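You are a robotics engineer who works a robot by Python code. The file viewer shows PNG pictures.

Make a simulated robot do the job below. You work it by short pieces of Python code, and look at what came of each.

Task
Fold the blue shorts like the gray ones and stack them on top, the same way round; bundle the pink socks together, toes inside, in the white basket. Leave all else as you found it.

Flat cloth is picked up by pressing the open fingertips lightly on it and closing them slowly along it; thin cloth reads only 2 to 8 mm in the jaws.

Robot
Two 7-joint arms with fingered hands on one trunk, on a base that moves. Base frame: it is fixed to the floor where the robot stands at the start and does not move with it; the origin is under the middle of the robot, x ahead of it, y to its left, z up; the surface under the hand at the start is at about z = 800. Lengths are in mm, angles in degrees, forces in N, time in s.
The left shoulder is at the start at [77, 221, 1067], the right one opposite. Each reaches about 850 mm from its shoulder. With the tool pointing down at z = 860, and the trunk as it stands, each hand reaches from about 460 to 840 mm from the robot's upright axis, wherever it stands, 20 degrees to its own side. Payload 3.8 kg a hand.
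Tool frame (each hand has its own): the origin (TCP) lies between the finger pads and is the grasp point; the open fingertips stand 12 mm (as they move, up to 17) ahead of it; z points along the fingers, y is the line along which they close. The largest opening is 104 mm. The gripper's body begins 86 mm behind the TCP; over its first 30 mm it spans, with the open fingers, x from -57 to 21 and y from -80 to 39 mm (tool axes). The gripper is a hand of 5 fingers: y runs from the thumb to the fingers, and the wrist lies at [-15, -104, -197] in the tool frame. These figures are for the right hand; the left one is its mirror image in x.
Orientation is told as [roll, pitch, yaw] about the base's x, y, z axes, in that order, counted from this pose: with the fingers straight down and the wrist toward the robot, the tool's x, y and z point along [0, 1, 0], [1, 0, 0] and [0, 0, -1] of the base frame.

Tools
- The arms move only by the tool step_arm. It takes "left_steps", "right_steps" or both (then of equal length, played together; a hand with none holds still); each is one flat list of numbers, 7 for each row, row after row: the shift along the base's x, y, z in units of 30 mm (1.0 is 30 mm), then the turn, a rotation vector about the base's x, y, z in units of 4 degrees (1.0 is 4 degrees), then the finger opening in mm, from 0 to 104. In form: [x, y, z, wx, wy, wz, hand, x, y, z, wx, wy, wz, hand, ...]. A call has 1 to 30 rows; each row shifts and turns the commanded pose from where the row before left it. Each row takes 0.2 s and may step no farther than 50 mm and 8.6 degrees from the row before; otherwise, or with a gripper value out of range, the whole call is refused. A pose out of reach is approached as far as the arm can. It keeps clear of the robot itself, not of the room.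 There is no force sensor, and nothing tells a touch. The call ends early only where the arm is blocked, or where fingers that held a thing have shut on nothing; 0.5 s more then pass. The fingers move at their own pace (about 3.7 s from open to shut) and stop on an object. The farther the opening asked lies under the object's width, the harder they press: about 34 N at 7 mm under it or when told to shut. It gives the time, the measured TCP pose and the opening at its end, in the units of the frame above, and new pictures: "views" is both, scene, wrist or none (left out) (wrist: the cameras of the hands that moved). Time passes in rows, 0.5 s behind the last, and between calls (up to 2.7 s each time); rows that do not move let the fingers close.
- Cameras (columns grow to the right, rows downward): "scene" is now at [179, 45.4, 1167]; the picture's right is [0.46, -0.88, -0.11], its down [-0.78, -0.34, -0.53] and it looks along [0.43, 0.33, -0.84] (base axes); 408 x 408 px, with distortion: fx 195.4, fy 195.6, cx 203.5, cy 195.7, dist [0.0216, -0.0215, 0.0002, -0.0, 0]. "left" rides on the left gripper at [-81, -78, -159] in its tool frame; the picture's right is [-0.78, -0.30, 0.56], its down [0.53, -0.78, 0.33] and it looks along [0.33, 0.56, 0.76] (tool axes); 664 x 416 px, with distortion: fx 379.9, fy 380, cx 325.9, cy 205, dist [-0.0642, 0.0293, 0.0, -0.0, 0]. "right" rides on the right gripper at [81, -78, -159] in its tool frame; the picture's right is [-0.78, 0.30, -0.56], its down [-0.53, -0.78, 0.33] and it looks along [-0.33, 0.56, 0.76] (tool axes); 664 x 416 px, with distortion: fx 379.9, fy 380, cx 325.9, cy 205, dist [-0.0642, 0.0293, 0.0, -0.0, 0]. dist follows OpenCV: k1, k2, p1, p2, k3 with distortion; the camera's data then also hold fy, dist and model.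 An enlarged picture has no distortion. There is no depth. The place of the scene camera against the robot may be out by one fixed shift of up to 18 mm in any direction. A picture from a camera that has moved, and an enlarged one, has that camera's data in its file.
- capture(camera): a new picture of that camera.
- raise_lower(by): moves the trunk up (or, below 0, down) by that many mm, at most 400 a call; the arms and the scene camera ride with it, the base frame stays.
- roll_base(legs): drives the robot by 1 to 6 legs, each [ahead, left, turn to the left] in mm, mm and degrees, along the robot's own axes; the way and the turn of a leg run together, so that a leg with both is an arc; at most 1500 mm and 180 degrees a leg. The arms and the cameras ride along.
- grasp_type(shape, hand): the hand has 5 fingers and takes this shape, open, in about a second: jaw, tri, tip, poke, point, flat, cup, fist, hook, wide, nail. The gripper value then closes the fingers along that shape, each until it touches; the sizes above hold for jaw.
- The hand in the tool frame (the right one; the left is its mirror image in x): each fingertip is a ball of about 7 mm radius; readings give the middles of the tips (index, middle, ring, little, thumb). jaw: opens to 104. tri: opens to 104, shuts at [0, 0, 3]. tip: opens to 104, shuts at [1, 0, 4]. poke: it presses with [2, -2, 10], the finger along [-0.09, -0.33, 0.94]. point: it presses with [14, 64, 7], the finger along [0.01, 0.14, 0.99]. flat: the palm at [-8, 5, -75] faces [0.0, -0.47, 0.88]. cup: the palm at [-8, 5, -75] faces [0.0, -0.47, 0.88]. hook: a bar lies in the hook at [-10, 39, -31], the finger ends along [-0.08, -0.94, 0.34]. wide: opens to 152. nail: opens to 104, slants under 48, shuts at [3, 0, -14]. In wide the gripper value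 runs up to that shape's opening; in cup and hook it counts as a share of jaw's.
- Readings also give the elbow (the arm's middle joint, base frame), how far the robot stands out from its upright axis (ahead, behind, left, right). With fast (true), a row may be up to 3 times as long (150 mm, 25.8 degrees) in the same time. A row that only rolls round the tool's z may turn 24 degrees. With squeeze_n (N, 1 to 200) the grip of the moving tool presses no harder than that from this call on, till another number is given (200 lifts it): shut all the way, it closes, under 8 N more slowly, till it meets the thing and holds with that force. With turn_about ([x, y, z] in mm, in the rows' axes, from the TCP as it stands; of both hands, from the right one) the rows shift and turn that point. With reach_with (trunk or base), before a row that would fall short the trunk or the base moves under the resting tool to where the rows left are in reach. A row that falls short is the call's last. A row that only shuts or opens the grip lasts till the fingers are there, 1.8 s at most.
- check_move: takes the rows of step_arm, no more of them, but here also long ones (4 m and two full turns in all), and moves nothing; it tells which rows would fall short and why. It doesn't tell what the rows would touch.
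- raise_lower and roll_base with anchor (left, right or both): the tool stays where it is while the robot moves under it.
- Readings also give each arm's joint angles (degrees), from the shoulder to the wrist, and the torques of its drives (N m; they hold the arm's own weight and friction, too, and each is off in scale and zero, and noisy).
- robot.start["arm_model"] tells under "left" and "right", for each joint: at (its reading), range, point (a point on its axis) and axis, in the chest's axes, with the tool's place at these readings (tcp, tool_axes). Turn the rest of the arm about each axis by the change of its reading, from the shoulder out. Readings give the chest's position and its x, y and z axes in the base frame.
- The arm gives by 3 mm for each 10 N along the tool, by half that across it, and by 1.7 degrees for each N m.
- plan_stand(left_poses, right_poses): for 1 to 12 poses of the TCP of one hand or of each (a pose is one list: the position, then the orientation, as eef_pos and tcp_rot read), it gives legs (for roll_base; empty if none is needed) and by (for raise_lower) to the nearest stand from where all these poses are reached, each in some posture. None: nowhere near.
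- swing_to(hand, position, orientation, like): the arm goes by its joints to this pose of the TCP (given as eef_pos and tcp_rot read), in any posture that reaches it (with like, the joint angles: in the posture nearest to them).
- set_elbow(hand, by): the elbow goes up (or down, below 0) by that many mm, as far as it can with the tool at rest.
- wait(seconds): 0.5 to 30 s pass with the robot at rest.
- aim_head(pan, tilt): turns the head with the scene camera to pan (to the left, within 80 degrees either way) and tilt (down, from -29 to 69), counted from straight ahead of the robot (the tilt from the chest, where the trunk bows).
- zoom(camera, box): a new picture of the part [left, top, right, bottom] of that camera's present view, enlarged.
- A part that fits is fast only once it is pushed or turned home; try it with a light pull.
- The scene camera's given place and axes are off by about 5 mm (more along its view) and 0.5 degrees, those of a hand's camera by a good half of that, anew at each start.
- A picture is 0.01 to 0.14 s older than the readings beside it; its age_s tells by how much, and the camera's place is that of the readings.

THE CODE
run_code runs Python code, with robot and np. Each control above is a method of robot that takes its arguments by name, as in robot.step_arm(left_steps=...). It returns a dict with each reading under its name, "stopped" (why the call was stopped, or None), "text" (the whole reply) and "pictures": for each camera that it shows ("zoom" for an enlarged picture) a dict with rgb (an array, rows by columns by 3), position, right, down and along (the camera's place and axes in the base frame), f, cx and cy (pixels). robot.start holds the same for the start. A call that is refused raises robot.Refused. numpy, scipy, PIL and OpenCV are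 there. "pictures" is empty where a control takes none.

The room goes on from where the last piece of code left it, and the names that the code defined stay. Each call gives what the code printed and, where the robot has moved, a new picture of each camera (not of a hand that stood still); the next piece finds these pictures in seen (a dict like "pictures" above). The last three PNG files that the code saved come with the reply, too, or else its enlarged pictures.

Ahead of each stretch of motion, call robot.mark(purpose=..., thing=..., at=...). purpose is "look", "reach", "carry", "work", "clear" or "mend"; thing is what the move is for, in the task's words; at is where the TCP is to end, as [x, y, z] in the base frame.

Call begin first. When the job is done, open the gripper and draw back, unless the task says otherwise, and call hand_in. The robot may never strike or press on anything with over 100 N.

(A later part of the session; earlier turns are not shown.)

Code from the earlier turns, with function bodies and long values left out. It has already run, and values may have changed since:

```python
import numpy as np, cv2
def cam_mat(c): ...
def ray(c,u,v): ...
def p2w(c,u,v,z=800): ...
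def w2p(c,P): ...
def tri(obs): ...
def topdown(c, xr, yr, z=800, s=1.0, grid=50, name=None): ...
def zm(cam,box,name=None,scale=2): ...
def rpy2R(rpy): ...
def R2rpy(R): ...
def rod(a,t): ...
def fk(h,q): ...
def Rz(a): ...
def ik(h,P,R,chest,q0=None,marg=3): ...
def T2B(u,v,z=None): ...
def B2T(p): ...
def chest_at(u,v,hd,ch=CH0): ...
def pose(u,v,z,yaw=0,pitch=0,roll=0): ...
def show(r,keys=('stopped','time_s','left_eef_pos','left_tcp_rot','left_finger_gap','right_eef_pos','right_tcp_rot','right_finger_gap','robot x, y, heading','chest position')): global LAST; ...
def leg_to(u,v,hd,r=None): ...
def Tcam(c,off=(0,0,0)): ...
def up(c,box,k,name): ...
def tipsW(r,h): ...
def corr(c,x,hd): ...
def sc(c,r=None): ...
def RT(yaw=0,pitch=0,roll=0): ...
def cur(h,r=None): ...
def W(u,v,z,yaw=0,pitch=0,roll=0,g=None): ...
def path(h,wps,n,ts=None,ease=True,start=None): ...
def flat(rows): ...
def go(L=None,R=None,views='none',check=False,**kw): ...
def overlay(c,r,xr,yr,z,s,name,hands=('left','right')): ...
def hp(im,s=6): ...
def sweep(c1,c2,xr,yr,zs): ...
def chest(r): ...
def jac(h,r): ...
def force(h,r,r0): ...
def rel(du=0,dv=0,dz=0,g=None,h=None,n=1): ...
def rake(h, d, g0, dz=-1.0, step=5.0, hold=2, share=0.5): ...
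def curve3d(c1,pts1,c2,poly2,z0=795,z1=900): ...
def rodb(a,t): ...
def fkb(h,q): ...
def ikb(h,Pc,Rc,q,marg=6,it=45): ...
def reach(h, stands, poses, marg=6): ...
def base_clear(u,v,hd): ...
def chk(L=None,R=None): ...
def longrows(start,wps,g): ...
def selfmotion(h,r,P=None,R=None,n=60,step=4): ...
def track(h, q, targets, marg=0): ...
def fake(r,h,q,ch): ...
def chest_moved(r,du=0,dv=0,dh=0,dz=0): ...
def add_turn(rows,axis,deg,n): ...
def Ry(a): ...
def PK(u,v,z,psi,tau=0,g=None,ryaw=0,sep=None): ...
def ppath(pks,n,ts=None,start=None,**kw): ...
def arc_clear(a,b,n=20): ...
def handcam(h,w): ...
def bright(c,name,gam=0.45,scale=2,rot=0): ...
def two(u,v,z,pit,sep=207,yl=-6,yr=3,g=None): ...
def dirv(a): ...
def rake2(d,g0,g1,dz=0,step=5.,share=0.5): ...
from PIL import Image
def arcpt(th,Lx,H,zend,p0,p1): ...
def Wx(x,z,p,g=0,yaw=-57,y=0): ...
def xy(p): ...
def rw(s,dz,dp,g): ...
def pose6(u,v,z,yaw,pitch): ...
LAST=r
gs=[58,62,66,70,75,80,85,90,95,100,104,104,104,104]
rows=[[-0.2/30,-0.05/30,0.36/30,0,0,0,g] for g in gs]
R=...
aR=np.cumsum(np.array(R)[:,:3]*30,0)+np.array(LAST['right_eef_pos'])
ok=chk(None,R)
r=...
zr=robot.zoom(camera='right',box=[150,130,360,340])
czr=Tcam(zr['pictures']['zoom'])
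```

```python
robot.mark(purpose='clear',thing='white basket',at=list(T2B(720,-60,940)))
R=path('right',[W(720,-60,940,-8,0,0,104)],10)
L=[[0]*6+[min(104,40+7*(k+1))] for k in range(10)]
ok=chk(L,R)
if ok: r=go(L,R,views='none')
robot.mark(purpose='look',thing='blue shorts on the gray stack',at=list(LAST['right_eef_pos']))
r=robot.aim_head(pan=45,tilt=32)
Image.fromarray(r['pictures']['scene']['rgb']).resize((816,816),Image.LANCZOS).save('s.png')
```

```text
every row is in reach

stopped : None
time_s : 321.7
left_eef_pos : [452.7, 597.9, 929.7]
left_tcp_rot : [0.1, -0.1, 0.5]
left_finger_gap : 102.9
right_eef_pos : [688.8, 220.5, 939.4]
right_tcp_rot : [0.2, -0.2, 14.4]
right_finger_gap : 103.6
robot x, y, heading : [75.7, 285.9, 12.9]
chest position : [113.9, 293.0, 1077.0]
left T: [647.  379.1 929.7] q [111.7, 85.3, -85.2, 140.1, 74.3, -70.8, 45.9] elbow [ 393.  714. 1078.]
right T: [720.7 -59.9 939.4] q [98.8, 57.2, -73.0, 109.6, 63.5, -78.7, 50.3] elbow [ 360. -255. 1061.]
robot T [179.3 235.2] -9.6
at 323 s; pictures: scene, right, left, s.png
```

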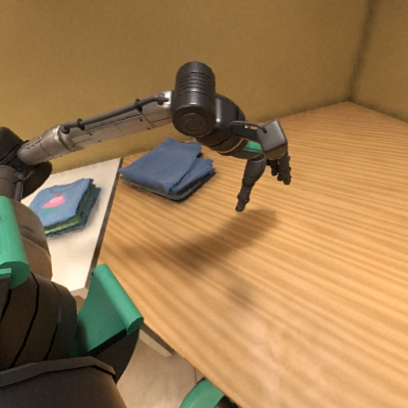

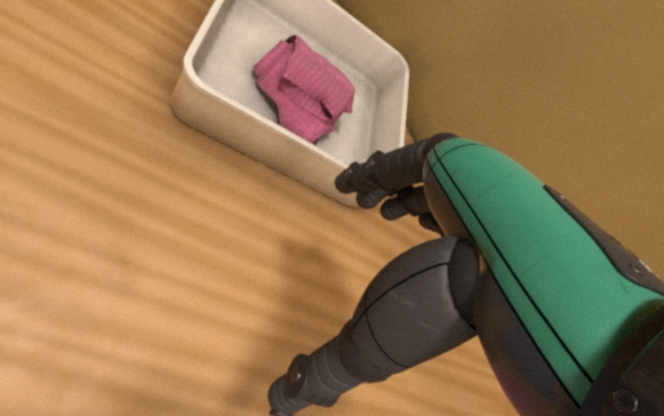

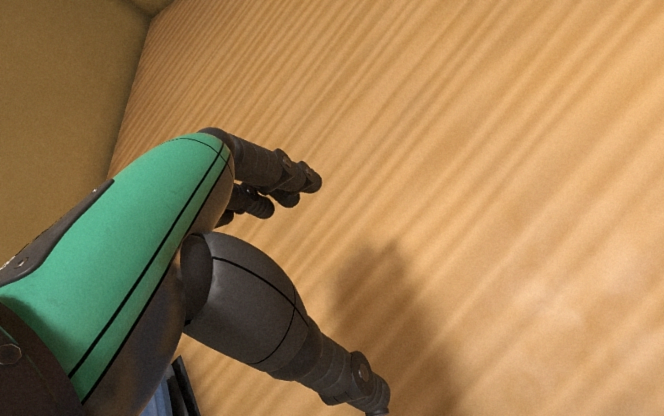

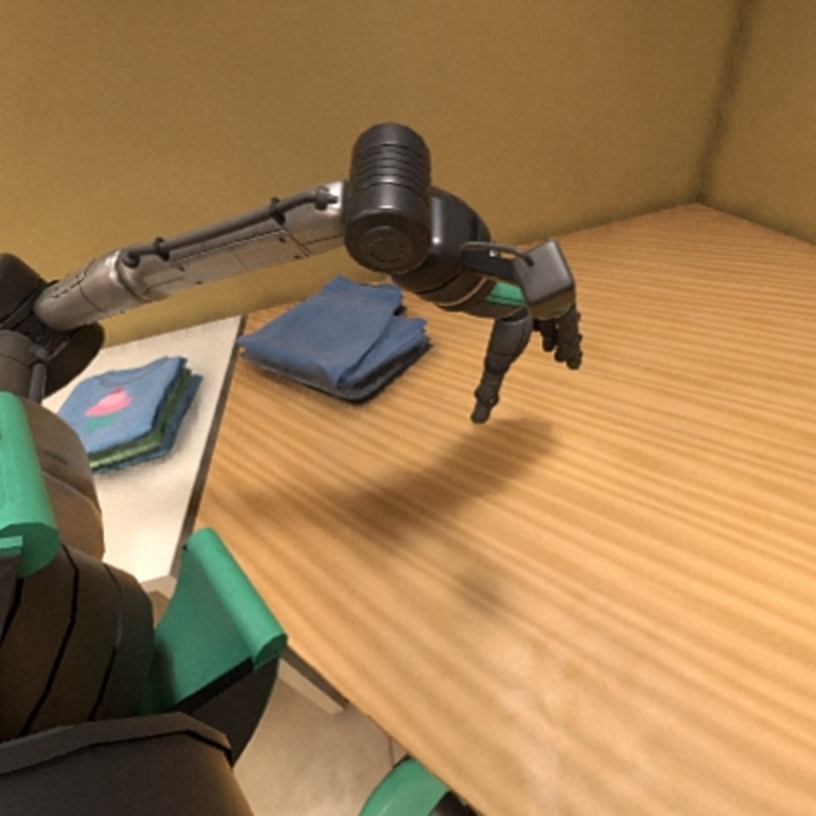

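```python
zm('scene',[110,115,230,235],'z.png',2)
```

```text
at 323 s; pictures: z.png
```

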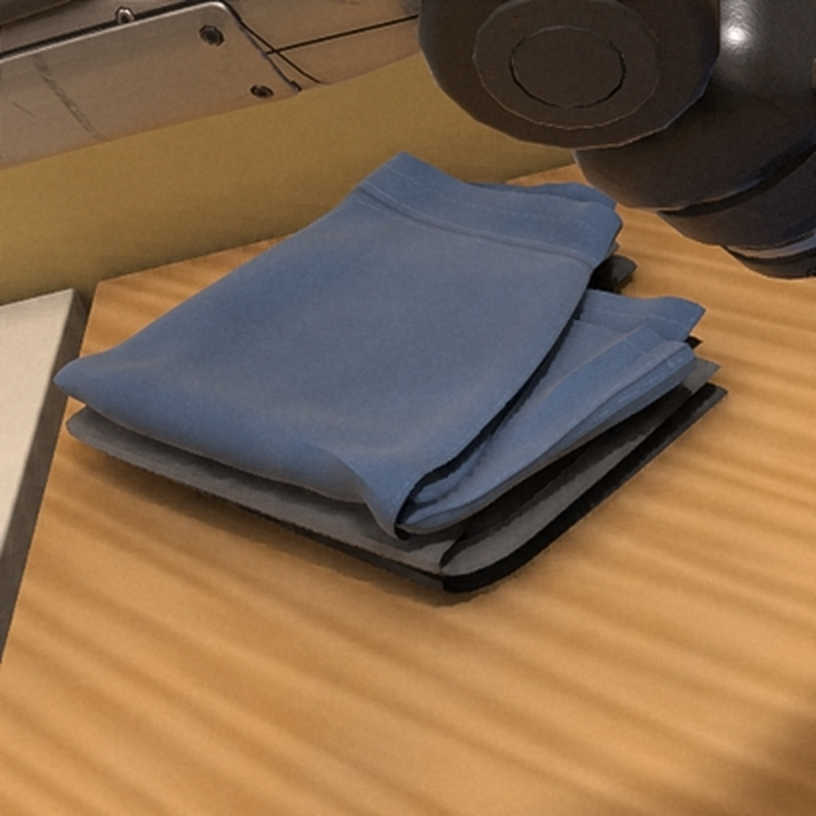

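Request:
hand_in()

```text
Handed in.
```

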